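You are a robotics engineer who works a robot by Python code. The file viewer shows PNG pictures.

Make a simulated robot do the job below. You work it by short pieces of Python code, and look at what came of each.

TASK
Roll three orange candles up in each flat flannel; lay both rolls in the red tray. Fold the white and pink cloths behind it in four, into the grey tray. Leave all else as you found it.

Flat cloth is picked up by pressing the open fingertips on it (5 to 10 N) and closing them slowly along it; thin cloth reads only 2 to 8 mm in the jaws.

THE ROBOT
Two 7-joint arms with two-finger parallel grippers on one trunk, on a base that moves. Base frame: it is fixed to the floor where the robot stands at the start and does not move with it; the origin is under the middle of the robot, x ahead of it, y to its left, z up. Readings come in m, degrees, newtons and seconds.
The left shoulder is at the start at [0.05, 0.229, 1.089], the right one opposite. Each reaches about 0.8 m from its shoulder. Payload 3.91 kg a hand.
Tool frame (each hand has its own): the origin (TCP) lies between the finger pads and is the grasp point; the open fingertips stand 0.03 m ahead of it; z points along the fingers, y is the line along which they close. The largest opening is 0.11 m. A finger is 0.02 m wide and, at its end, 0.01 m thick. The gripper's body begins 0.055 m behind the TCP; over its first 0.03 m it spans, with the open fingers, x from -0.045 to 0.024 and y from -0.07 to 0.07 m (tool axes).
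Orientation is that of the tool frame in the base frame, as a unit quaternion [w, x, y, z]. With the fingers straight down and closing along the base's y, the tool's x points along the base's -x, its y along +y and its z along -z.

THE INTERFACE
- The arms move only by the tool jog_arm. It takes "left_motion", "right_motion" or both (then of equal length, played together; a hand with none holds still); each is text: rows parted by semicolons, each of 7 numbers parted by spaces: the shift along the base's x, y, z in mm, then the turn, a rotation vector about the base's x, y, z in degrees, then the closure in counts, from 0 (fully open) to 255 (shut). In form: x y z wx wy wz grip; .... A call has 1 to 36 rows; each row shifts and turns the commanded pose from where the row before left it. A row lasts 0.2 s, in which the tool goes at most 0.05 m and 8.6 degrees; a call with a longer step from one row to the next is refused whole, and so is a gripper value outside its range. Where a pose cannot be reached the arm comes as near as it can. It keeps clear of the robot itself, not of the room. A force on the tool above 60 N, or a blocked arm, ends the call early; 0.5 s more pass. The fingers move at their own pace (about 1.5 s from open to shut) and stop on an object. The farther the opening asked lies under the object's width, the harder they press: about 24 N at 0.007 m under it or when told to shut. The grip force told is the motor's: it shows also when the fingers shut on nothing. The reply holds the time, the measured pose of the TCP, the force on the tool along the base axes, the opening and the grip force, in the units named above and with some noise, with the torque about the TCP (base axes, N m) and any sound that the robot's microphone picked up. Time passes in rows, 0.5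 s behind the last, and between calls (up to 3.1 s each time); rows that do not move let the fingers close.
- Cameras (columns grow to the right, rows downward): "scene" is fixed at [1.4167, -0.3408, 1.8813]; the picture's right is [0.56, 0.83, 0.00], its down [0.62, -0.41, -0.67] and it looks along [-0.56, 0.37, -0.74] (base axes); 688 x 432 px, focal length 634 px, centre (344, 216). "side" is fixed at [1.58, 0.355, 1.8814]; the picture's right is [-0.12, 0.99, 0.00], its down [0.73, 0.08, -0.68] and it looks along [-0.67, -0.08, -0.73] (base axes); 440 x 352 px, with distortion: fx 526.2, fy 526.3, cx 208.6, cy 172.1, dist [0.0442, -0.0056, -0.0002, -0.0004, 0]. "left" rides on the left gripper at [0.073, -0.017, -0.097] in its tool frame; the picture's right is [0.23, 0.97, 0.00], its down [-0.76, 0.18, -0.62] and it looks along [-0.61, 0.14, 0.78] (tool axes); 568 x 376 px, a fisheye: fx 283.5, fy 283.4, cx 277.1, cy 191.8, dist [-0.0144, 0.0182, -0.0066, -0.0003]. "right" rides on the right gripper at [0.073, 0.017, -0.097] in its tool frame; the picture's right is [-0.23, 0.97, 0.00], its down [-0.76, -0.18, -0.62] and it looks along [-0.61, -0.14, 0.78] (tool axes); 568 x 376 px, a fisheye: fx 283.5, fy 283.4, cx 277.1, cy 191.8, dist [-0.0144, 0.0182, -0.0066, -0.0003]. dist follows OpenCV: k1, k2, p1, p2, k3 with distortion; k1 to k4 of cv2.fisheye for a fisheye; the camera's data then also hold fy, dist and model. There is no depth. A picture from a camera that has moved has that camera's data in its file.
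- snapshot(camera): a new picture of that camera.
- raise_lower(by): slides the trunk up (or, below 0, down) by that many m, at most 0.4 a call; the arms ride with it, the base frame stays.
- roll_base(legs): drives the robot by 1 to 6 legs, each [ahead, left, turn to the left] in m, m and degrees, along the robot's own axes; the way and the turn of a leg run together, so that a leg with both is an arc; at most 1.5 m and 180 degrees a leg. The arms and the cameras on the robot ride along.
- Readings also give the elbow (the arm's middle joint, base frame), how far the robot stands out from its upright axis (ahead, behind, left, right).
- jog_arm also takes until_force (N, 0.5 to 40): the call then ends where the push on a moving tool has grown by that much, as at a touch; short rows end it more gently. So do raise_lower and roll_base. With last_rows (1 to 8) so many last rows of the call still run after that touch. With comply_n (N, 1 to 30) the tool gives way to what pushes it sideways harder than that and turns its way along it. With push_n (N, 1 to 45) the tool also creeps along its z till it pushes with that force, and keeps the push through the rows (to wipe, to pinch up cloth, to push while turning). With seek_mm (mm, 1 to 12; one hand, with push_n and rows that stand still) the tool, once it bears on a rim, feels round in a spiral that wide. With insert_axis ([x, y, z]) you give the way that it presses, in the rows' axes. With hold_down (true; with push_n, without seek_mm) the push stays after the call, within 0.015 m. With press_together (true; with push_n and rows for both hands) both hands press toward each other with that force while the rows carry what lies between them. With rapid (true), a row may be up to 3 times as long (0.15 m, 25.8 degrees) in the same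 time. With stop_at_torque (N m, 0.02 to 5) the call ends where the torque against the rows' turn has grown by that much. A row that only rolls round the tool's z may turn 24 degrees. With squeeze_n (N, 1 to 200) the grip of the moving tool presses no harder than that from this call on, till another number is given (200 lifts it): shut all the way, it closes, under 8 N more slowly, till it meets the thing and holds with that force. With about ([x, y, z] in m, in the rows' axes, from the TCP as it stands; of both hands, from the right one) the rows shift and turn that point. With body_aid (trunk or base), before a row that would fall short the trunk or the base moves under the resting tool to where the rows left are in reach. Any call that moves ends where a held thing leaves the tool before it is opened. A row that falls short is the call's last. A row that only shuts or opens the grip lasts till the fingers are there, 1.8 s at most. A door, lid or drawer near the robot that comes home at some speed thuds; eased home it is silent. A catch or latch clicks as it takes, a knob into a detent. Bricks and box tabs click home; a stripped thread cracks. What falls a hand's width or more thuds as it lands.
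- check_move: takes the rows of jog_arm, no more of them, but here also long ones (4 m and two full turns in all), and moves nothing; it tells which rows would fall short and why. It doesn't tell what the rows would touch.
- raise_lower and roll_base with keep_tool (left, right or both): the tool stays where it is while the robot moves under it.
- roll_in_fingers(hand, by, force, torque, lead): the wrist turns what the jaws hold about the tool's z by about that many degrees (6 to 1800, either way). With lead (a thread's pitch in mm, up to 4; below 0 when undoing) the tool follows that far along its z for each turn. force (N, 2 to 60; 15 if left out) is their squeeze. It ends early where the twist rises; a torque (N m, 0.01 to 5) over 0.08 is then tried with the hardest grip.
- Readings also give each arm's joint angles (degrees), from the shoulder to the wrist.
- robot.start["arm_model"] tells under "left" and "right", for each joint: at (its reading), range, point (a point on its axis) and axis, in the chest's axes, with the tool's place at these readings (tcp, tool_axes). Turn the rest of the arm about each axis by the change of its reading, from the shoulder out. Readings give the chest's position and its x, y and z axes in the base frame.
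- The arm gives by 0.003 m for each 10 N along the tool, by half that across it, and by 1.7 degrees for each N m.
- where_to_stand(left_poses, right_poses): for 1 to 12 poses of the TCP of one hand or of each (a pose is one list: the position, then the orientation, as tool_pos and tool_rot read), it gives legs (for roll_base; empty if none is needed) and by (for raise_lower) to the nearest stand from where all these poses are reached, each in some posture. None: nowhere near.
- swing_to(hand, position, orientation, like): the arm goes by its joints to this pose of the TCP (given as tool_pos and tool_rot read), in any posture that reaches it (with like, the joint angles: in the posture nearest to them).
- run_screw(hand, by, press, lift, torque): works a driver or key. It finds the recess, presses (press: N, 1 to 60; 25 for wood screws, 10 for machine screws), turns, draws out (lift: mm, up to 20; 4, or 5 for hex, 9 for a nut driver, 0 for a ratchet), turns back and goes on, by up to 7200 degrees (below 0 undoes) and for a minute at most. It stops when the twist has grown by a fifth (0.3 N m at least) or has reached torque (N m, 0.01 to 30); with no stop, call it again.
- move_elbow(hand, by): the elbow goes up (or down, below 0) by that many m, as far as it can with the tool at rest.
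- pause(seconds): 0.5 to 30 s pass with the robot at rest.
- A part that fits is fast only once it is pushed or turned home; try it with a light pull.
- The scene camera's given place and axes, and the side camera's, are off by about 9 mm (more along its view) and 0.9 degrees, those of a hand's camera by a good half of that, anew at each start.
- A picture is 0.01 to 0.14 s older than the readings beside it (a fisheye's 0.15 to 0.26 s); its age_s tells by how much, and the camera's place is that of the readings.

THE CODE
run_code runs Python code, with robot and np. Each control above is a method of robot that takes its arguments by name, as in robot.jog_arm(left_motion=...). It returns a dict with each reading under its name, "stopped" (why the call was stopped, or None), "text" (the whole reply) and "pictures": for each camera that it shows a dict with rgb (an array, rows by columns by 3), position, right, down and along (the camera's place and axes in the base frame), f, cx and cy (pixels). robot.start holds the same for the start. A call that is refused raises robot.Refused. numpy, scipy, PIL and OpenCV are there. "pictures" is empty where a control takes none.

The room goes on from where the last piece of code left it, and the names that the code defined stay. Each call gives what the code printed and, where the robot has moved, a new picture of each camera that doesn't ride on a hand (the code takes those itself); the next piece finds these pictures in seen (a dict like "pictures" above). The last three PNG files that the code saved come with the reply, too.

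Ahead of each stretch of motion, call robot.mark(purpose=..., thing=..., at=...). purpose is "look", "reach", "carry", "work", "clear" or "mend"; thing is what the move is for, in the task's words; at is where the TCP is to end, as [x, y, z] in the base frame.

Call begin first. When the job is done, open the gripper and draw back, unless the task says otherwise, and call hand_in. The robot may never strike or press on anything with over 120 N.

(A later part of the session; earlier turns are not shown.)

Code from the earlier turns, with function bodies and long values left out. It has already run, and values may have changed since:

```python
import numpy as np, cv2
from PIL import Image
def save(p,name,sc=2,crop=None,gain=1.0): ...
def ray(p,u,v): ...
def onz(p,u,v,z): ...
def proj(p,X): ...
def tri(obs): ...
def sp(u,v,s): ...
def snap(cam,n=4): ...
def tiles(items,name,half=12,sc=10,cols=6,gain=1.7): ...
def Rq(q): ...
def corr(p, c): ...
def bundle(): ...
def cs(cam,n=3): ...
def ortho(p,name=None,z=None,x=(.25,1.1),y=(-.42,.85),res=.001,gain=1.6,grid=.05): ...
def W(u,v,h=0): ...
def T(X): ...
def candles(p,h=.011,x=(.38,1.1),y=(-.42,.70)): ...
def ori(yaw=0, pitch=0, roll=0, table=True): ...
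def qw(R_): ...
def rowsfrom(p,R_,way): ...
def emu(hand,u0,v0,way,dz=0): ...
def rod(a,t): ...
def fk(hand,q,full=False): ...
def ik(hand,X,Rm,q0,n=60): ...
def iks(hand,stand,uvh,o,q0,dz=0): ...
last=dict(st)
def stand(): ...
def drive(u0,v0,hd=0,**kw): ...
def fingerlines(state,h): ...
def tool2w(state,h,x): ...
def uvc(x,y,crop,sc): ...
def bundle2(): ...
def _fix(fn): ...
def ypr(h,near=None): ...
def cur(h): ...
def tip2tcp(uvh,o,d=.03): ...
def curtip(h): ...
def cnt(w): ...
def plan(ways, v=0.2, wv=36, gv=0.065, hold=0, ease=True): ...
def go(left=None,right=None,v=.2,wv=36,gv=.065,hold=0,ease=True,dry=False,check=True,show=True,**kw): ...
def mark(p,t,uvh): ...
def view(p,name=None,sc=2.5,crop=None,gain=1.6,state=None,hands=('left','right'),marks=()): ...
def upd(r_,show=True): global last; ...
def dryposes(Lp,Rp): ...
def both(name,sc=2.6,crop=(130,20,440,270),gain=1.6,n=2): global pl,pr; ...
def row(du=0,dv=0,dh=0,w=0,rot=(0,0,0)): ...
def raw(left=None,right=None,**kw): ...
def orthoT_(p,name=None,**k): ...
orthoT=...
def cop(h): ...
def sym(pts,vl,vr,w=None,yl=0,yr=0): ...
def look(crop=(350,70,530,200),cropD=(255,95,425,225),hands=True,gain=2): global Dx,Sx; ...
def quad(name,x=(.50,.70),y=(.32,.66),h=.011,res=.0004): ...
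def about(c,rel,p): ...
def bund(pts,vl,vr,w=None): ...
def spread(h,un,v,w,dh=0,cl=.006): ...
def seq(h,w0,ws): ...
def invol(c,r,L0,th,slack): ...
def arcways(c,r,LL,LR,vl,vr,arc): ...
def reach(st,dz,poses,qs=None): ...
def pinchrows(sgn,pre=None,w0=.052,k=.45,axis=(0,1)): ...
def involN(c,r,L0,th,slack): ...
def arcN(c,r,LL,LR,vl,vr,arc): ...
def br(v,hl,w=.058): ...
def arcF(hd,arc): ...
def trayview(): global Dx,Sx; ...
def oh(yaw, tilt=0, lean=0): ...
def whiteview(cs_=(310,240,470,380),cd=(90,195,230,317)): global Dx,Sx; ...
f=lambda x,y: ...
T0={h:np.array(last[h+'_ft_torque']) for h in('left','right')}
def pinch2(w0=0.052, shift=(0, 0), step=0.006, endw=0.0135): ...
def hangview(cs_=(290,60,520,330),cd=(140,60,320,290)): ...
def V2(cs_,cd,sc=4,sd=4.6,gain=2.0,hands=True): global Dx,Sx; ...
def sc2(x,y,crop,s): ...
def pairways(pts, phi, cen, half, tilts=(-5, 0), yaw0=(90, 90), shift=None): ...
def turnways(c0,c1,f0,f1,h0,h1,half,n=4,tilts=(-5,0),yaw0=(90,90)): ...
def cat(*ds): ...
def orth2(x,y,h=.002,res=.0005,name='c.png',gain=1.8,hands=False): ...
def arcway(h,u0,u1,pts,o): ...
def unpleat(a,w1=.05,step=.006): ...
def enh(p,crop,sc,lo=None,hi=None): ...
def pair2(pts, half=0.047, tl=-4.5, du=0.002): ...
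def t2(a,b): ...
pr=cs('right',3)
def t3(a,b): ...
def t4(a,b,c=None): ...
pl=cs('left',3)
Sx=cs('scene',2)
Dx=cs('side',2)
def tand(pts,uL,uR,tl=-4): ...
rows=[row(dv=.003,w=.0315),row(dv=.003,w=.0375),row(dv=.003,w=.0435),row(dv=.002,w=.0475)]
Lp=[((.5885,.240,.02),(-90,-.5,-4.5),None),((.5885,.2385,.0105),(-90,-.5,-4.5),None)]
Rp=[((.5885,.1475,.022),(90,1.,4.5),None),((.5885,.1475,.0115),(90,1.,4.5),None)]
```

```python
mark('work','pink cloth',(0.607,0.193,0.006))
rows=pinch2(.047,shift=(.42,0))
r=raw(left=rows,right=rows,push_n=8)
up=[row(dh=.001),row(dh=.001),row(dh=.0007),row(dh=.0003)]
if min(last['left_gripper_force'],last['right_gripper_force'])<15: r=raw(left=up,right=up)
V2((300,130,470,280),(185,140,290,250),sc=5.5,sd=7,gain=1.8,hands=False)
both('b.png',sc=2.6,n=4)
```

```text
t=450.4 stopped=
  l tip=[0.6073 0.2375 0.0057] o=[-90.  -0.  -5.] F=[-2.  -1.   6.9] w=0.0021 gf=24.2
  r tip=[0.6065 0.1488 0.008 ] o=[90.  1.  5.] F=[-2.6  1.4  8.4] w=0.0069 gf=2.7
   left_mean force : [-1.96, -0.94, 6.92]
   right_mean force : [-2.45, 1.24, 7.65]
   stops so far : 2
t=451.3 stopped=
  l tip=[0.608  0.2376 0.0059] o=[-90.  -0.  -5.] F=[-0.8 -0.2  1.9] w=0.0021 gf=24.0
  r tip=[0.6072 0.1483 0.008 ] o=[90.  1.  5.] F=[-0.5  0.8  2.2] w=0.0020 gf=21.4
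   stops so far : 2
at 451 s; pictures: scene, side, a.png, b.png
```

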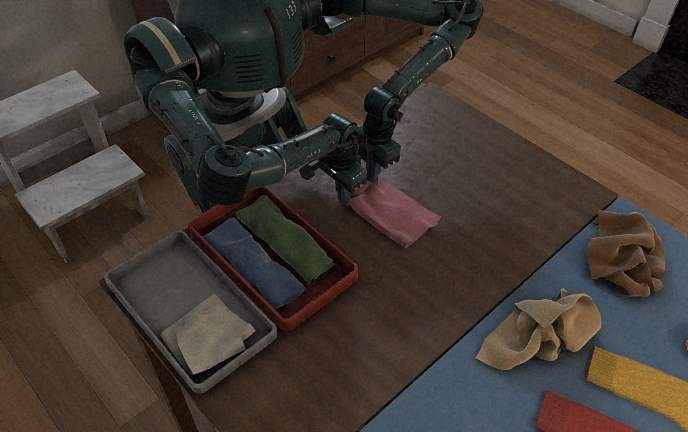

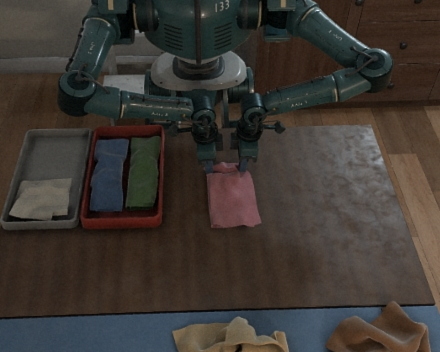

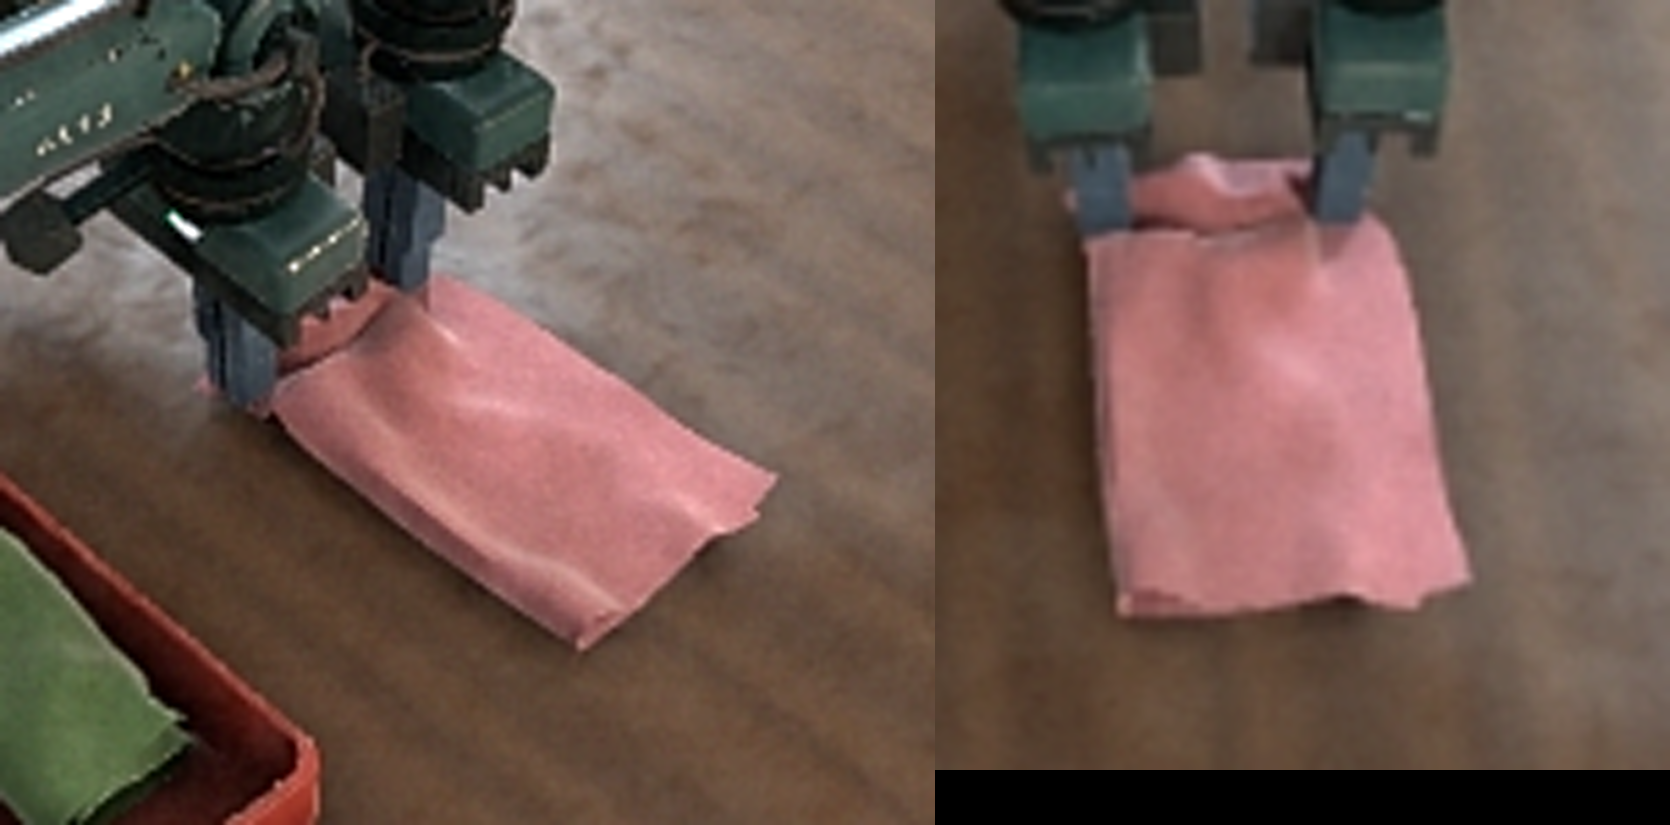

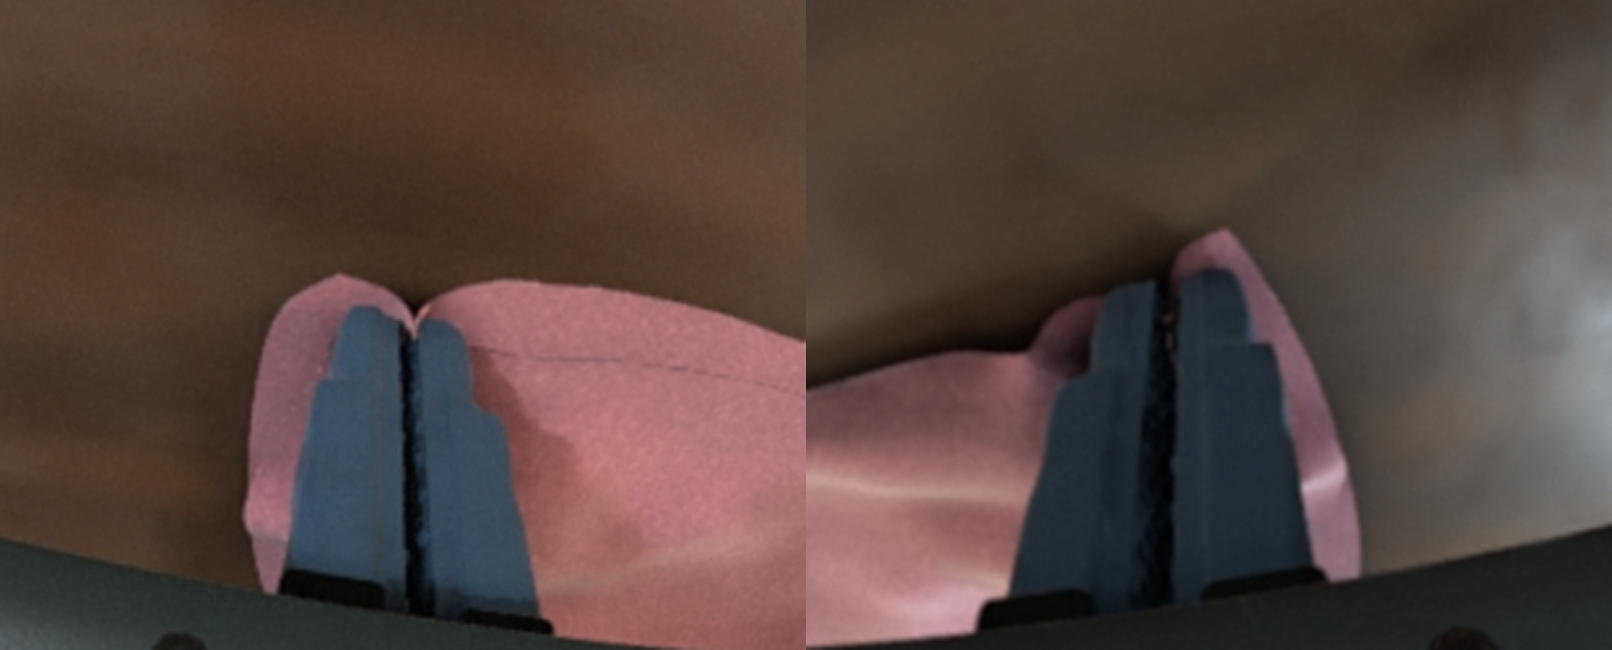

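```python
mark('carry','pink cloth',(0.47,-0.296,0.25))
r=go(left=[((.611,.2385,.03),oh(-90,-4.5),None),((.627,.24,.067),None,None)],right=[((.611,.148,.031),oh(90,-4.5),None),((.627,.1465,.068),None,None)],v=.08)
V2((300,110,470,260),(185,120,290,230),sc=5.5,sd=7,gain=1.8,hands=False)
both('b.png',sc=2.4,n=4,crop=(100,60,470,330))
for s_ in((.19,-.15,0),(.17,-.15,0)):
    print(reach(s_,.043,[(h,(u,v,z),oh(y,-4.5)) for u,z in((.56,.27),(.47,.24),(.47,.21),(.6,.1),(.53,.01)) for h,v,y in(('left',-.249,-90),('right',-.343,90))]))
```

```text
t=452.9 stopped=
  l tip=[0.6265 0.2406 0.0667] o=[-90.  -0.  -5.] F=[ 0.1 -0.4  0.1] w=0.0021 gf=23.9
  r tip=[0.6272 0.1462 0.0677] o=[90.  0.  4.] F=[-0.7  1.4  0.4] w=0.0020 gf=21.4
   stops so far : 2
l e=0.000 j4=87 | r e=0.000 j4=117 | l e=0.000 j4=104 | r e=0.000 j4=137 | l e=0.000 j4=106 | r e=0.000 j4=140 | l e=0.000 j4=85 | r e=0.000 j4=115 | l e=0.000 j4=96 | r e=0.000 j4=127
l e=0.000 j4=83 | r e=0.000 j4=112 | l e=0.000 j4=101 | r e=0.000 j4=133 | l e=0.000 j4=103 | r e=0.000 j4=136 | l e=0.000 j4=81 | r e=0.000 j4=110 | l e=0.000 j4=92 | r e=0.000 j4=122
at 453 s; pictures: scene, side, a.png, b.png
```

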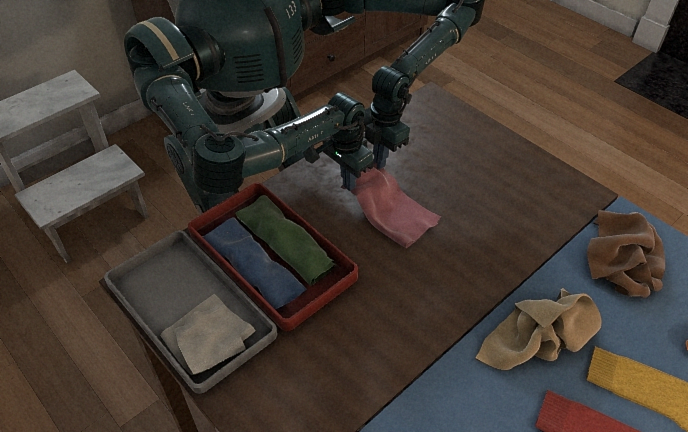

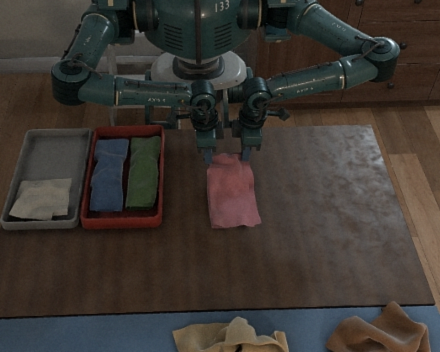

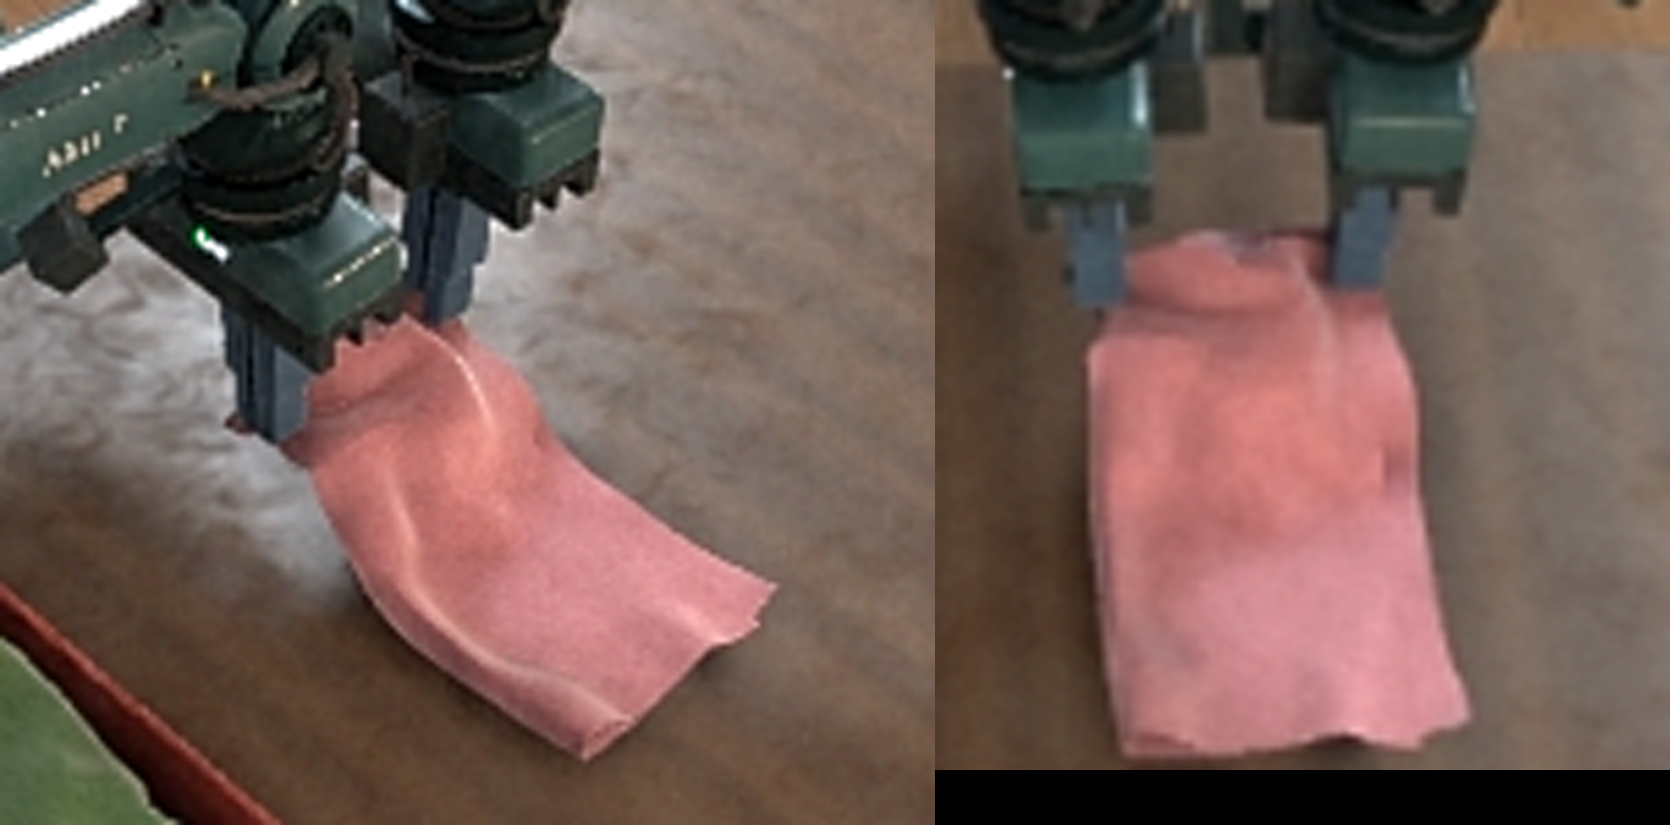

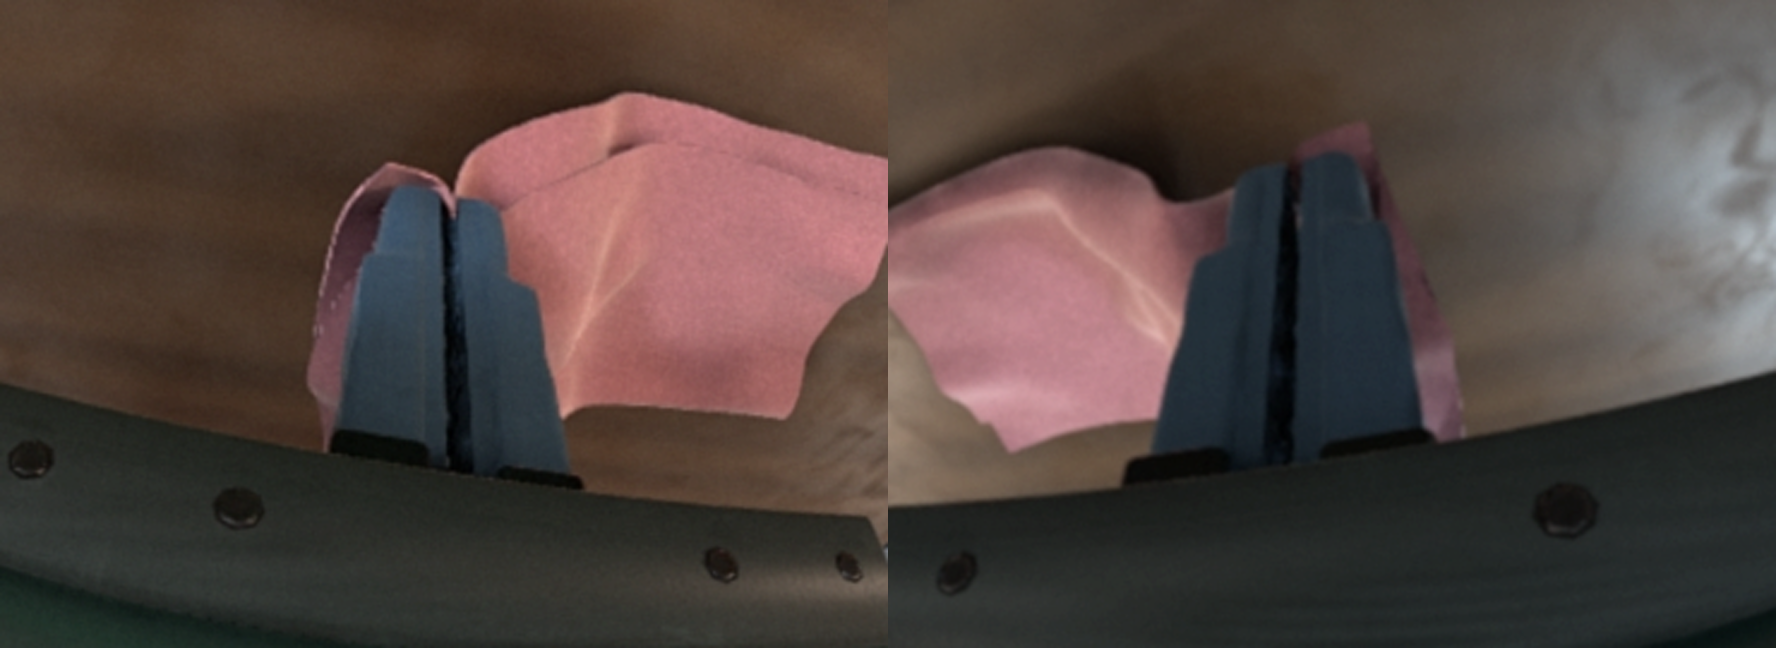

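```python
w_=pair2([(.665,.193,.125),(.692,.186,.19),(.685,.15,.25),(.66,.09,.272),(.645,.05,.274)],half=.0458,tl=-4.8,du=.0005)
r=go(**w_,v=.14)
if not r['stopped'] and min(last['left_grip_width'],last['right_grip_width'])>.001:
    r=drive(.17,-.15,0)
V2((80,60,330,360),(0,60,160,240),sc=3.2,sd=5,gain=1.8,hands=False)
both('b.png',sc=2.,n=3,crop=(50,0,520,320))
```

```text
t=456.1 stopped=
  l tip=[0.6458 0.0958 0.2786] o=[-90.  -0.  -4.] F=[ 0.   0.2 -0.1] w=0.0021 gf=23.7
  r tip=[0.6456 0.004  0.2815] o=[90. -0.  5.] F=[-0.4  0.8  0.6] w=0.0020 gf=21.5
   stops so far : 2
t=459.1 stopped=
  l tip=[ 0.5319 -0.1766  0.2785] o=[-90.  -0.  -4.] F=[-0.1  0.  -0.1] w=0.0021 gf=23.8
  r tip=[ 0.531  -0.2683  0.2812] o=[90. -0.  5.] F=[-0.4  0.9  0.3] w=0.0020 gf=21.7
   stops so far : 2
stand [ 0.1675 -0.1468 -0.1   ]
at 460 s; pictures: scene, side, a.png, b.png
```

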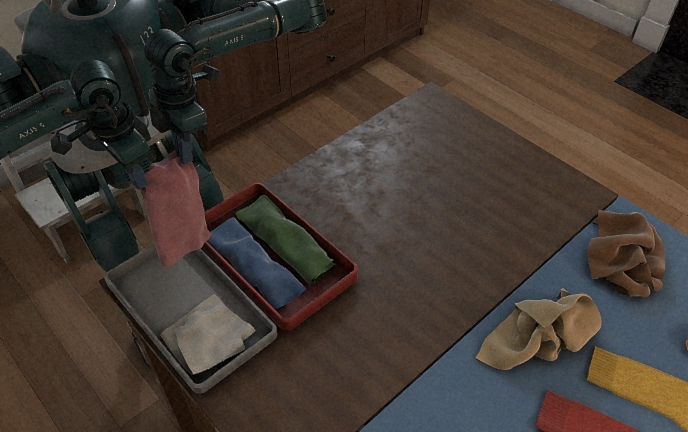

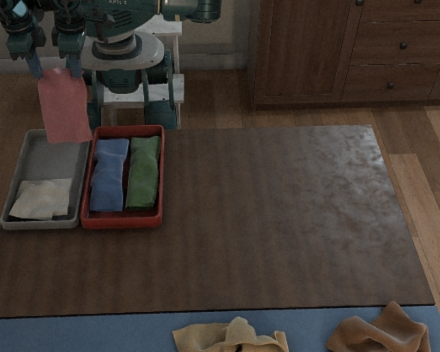

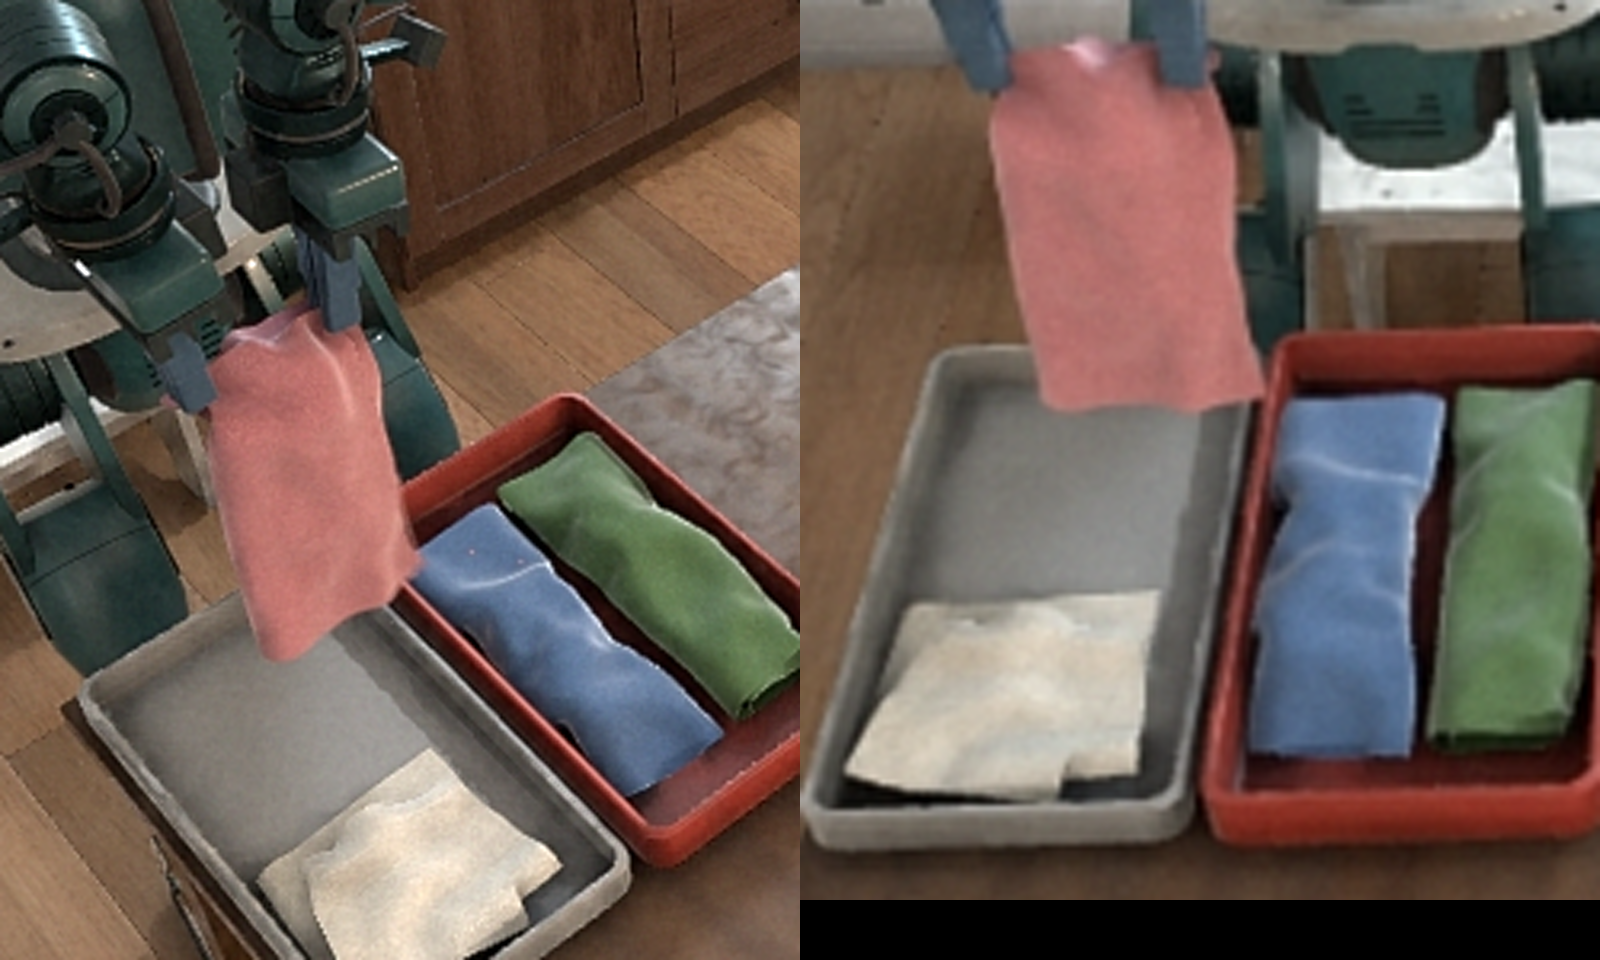

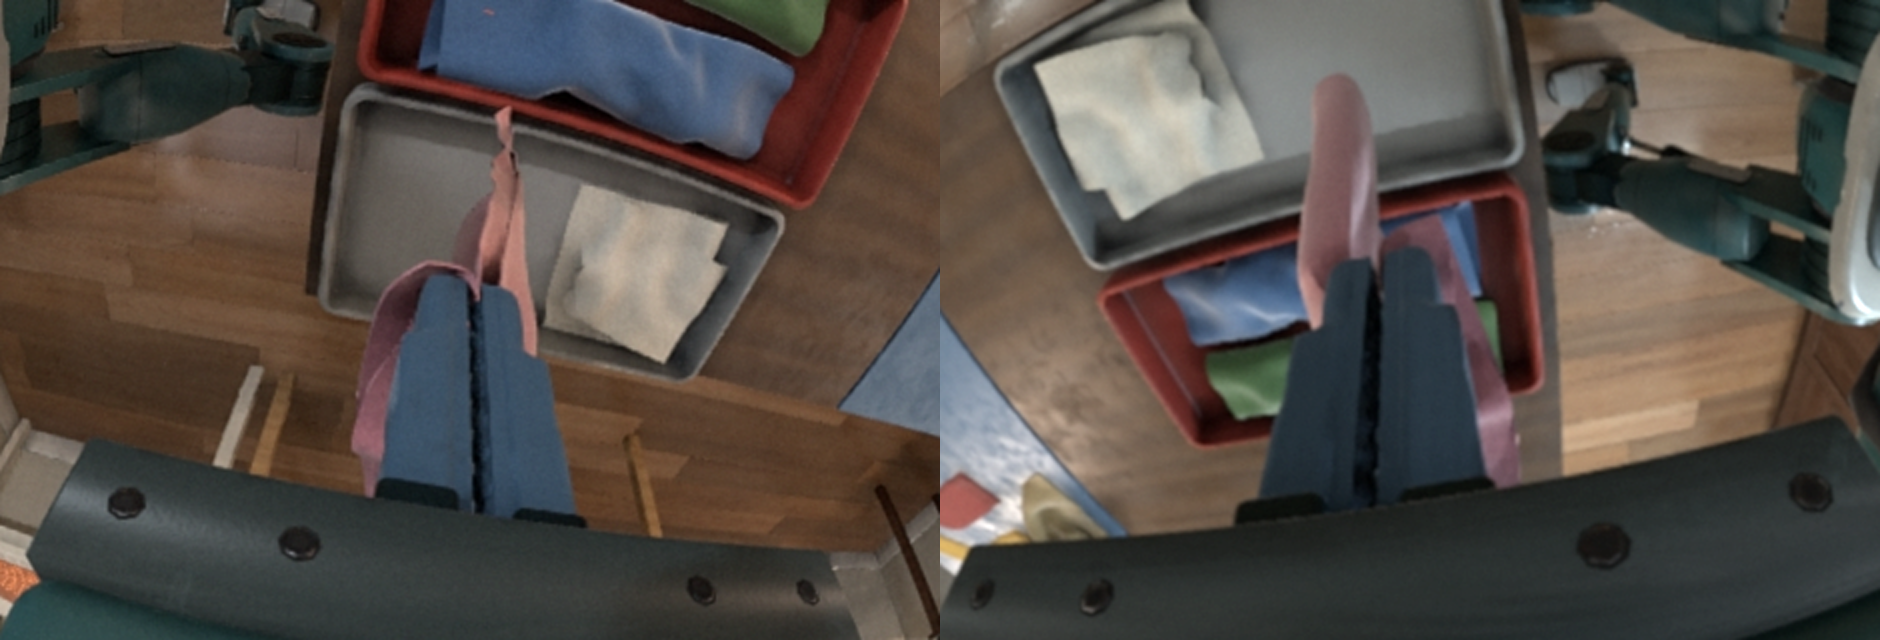

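```python
for nm,a,b,c in(('fold corner',(275,660),(1050,407),None),('bottom corner',(420,565),(1266,397),(507,106))):
    ob=[(Sx,*sc2(*a,(80,60),3.2)),(Dx,*sc2(b[0]-800,b[1],(0,60),5))]
    X,e=tri(ob);print(nm,T(X).round(4),e)
X,e=tri([(pr,*sc2(1335-940,75,(50,0),2)),(Dx,*sc2(1045-800,405,(0,60),5))]);print('fold r',T(X).round(4),e)
X,e=tri([(pl,*sc2(505,107,(50,0),2)),(Dx,*sc2(1266-800,397,(0,60),5))]);print('corner l',T(X).round(4),e)
ims=[orthoT(p,h=.028+o,x=(.42,.82),y=(-.42,-.15),res=.0006,grid=.02,gain=g) for p,o,g in((Dx,0,2),(Sx,0,2),(pr,.0075,1.8),(pl,.005,1.8))]
Image.fromarray(np.hstack(ims)).save('c.png')
```

```text
fold corner [ 0.5602 -0.2857  0.0802] [0.0001, 0.0001]
bottom corner [ 0.5488 -0.172   0.0722] [0.0012, 0.0012]
fold r [ 0.556  -0.2873  0.0791] [0.0022, 0.0022]
corner l [ 0.5532 -0.1692  0.0778] [0.0011, 0.0011]
at 460 s; pictures: c.png
```

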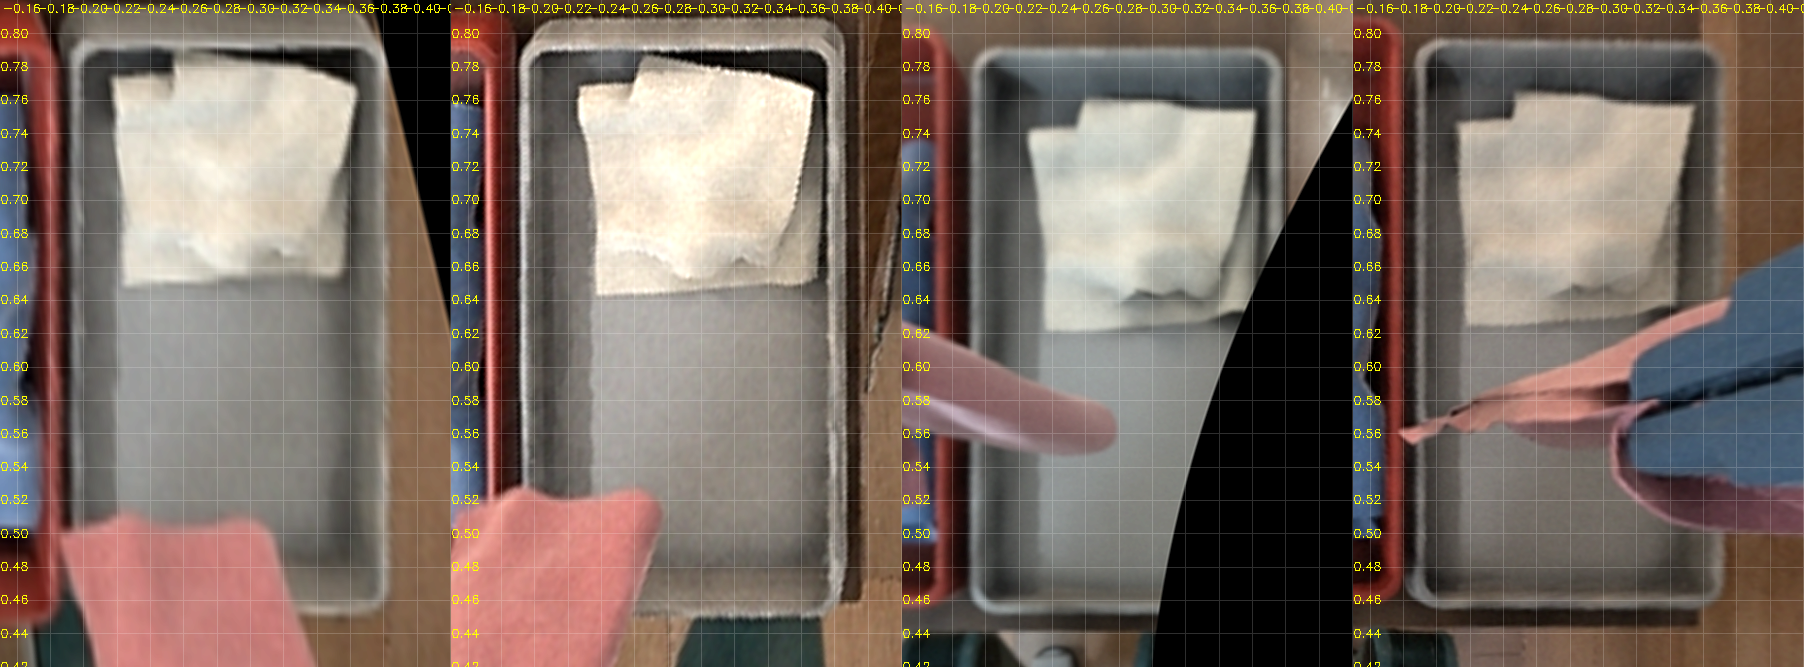

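```python
mark('carry','pink cloth',(0.595,-0.278,0.097))
vc=-.278
w_=pair2([(.497,-.262,.258),(.464,vc,.238),(.457,vc,.218),(.476,vc,.201),(.513,vc,.193),(.553,vc,.162),(.583,vc,.125),(.595,vc,.097)],half=.0458,tl=-4.8,du=0)
r=go(**w_,v=[.09,.07,.05,.06,.07,.08,.08,.07])
V2((70,170,290,400),(0,80,140,240),sc=4.,sd=5.8,gain=1.8,hands=False)
both('b.png',sc=2.,n=4,crop=(50,0,520,320))
ims=[orthoT(p,h=.006+o,x=(.43,.67),y=(-.40,-.17),res=.0005,grid=.02,gain=g) for p,o,g in((Dx,0,2),(Sx,0,2),(pr,.0075,1.8),(pl,.005,1.8))]
Image.fromarray(np.hstack(ims)).save('c.png')
```

```text
t=465.0 stopped=
  l tip=[ 0.5946 -0.2331  0.1015] o=[-90.   0.  -5.] F=[0.1 0.3 0. ] w=0.0021 gf=23.7
  r tip=[ 0.5951 -0.3238  0.1045] o=[90.  0.  5.] F=[-0.4  1.   0.5] w=0.0020 gf=21.6
   stops so far : 2
at 465 s; pictures: scene, side, a.png, b.png, c.png
```

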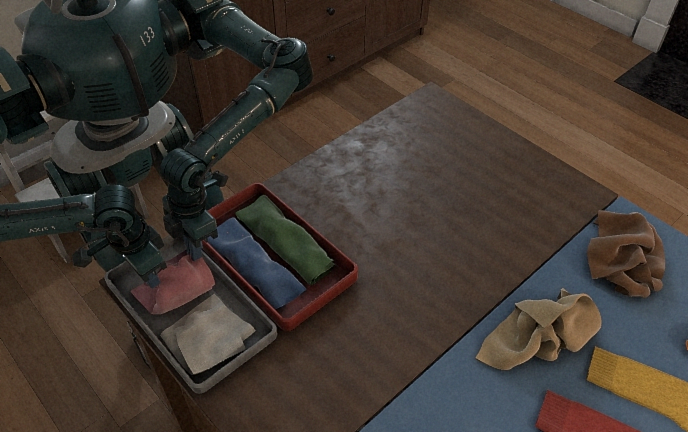

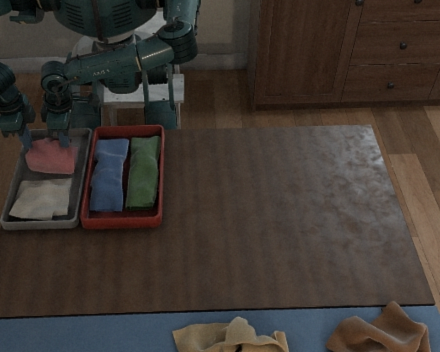

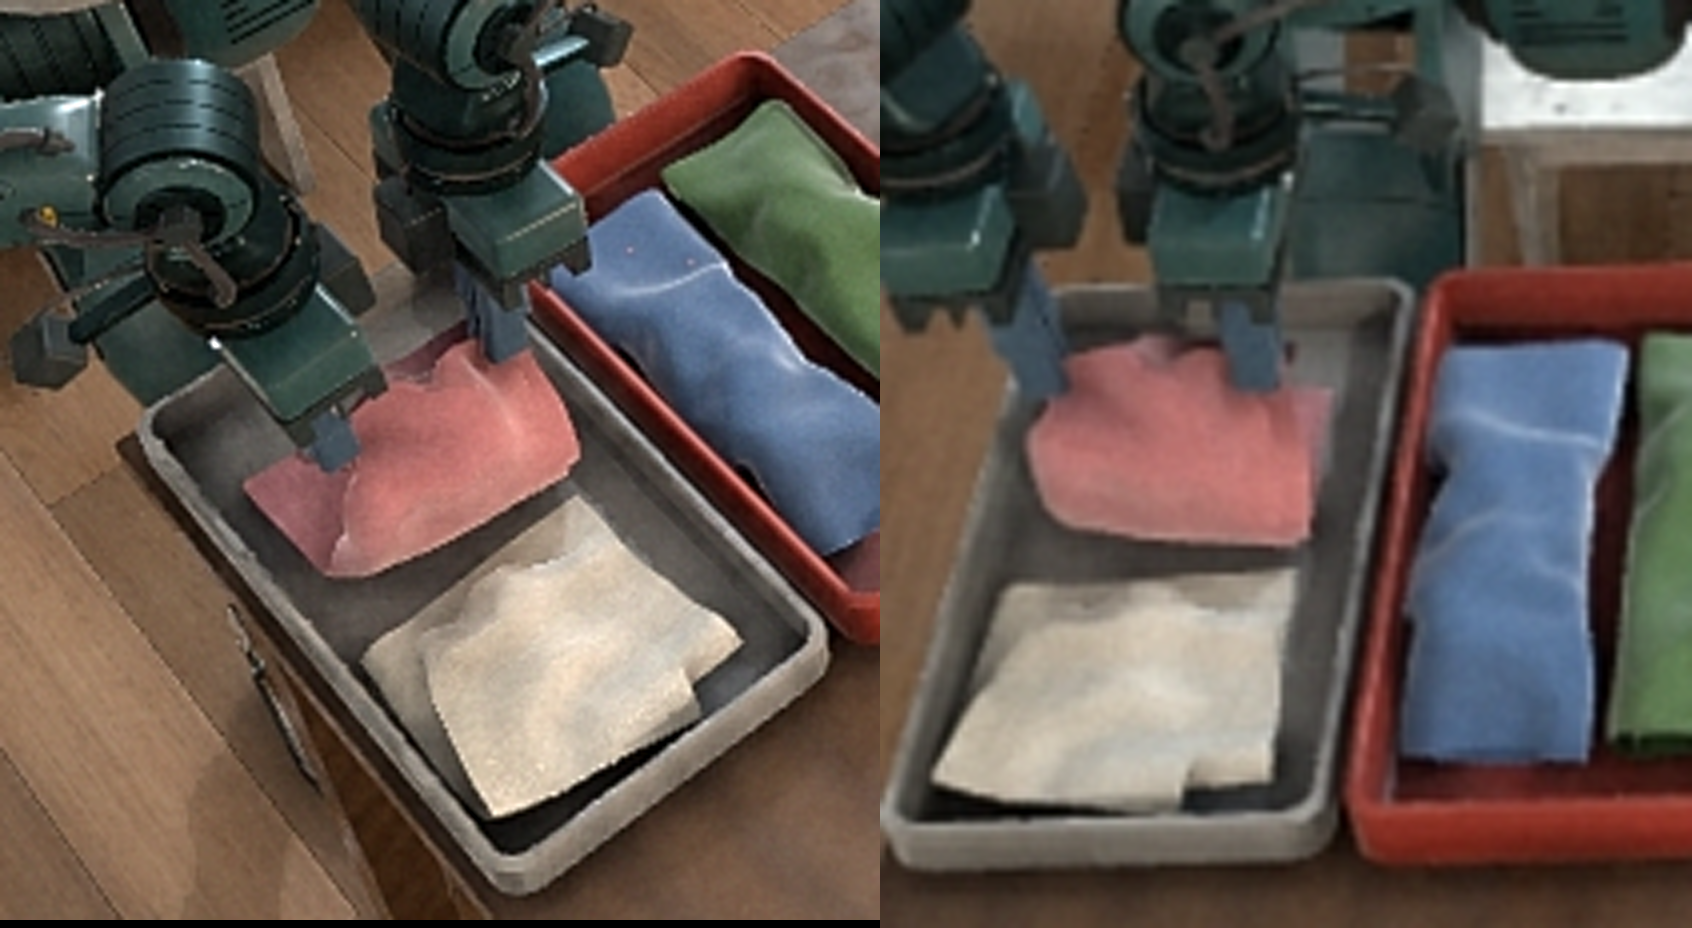

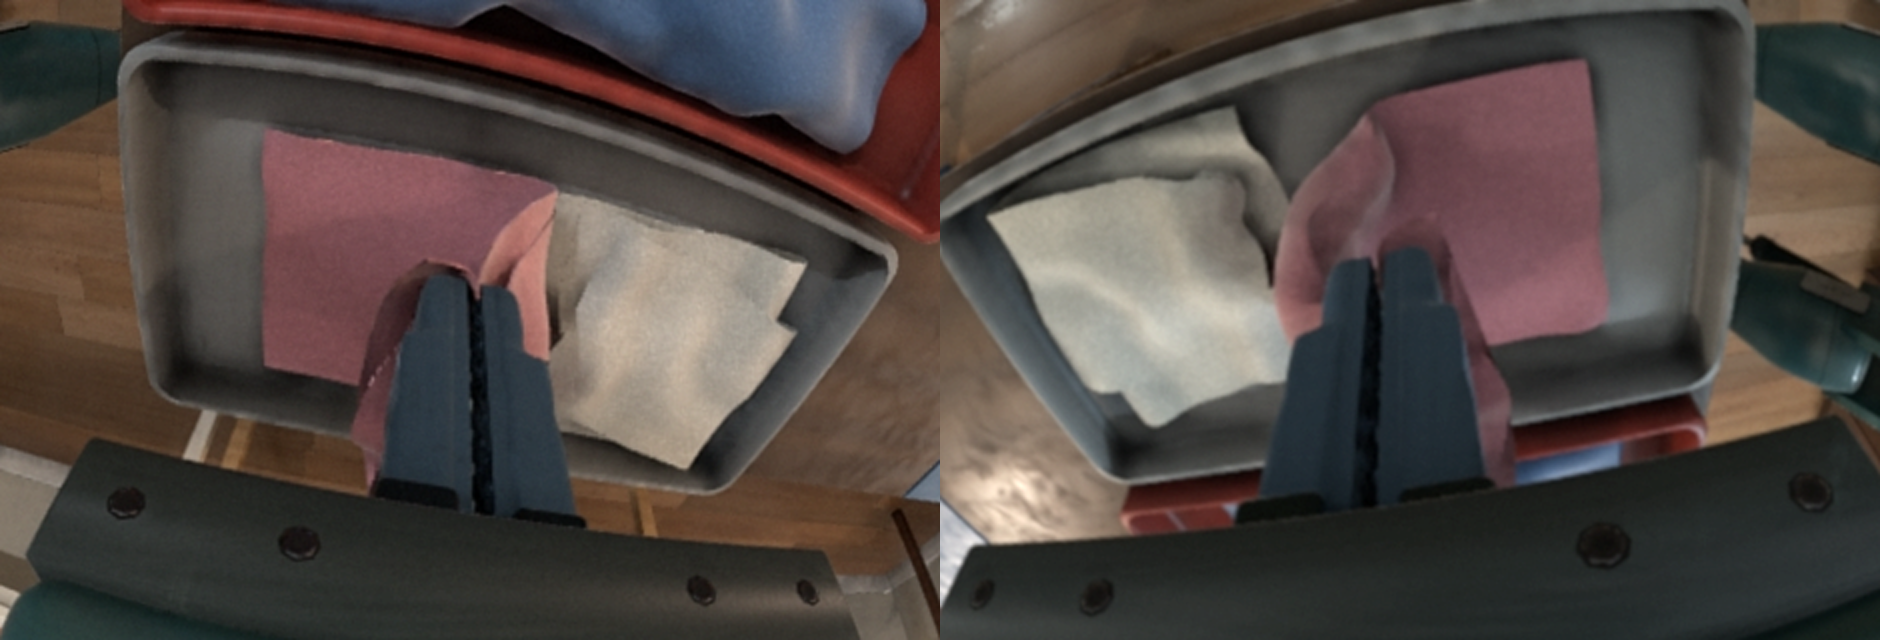

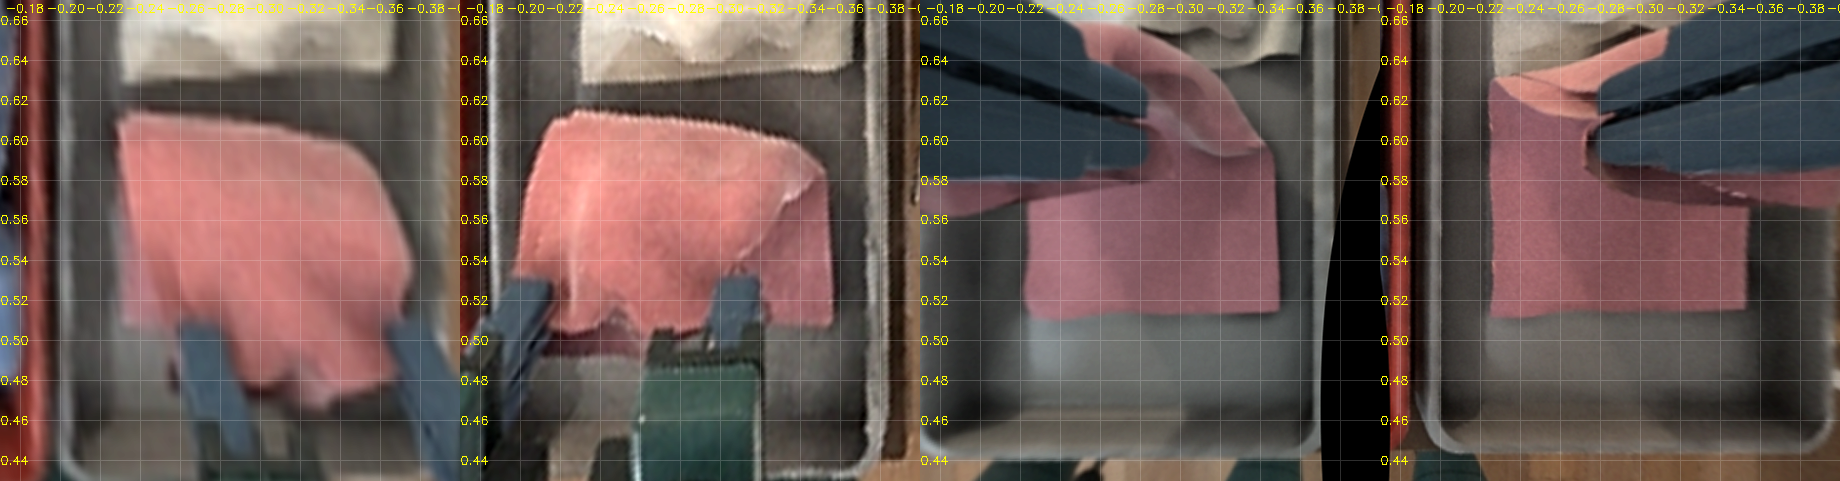

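```python
mark('work','pink cloth',(0.566,-0.293,0.012))
w_=pair2([(.594,-.281,.076),(.585,-.286,.055),(.573,-.291,.036),(.566,-.293,.023),(.565,-.293,.013)],half=.0458,tl=-4.8,du=0)
r=go(**w_,v=.055)
V2((70,170,290,400),(0,80,140,240),sc=4.,sd=5.8,gain=1.8,hands=False)
both('b.png',sc=2.6,n=4,crop=(110,40,440,280),gain=2.2)
ims=[orthoT(p,h=.007+o,x=(.43,.67),y=(-.40,-.17),res=.0005,grid=.02,gain=g) for p,o,g in((Dx,0,2),(Sx,0,2),(pr,.0075,2.2),(pl,.005,2.2))]
Image.fromarray(np.hstack(ims)).save('c.png')
```

```text
t=467.4 stopped=
  l tip=[ 0.5643 -0.2464  0.0186] o=[-90.  -0.  -5.] F=[ 0.  -0.1 -0.3] w=0.0021 gf=24.3
  r tip=[ 0.5645 -0.3387  0.0201] o=[90. -0.  5.] F=[-0.7  1.1  0.7] w=0.0020 gf=21.2
   stops so far : 2
at 467 s; pictures: scene, side, a.png, b.png, c.png
```

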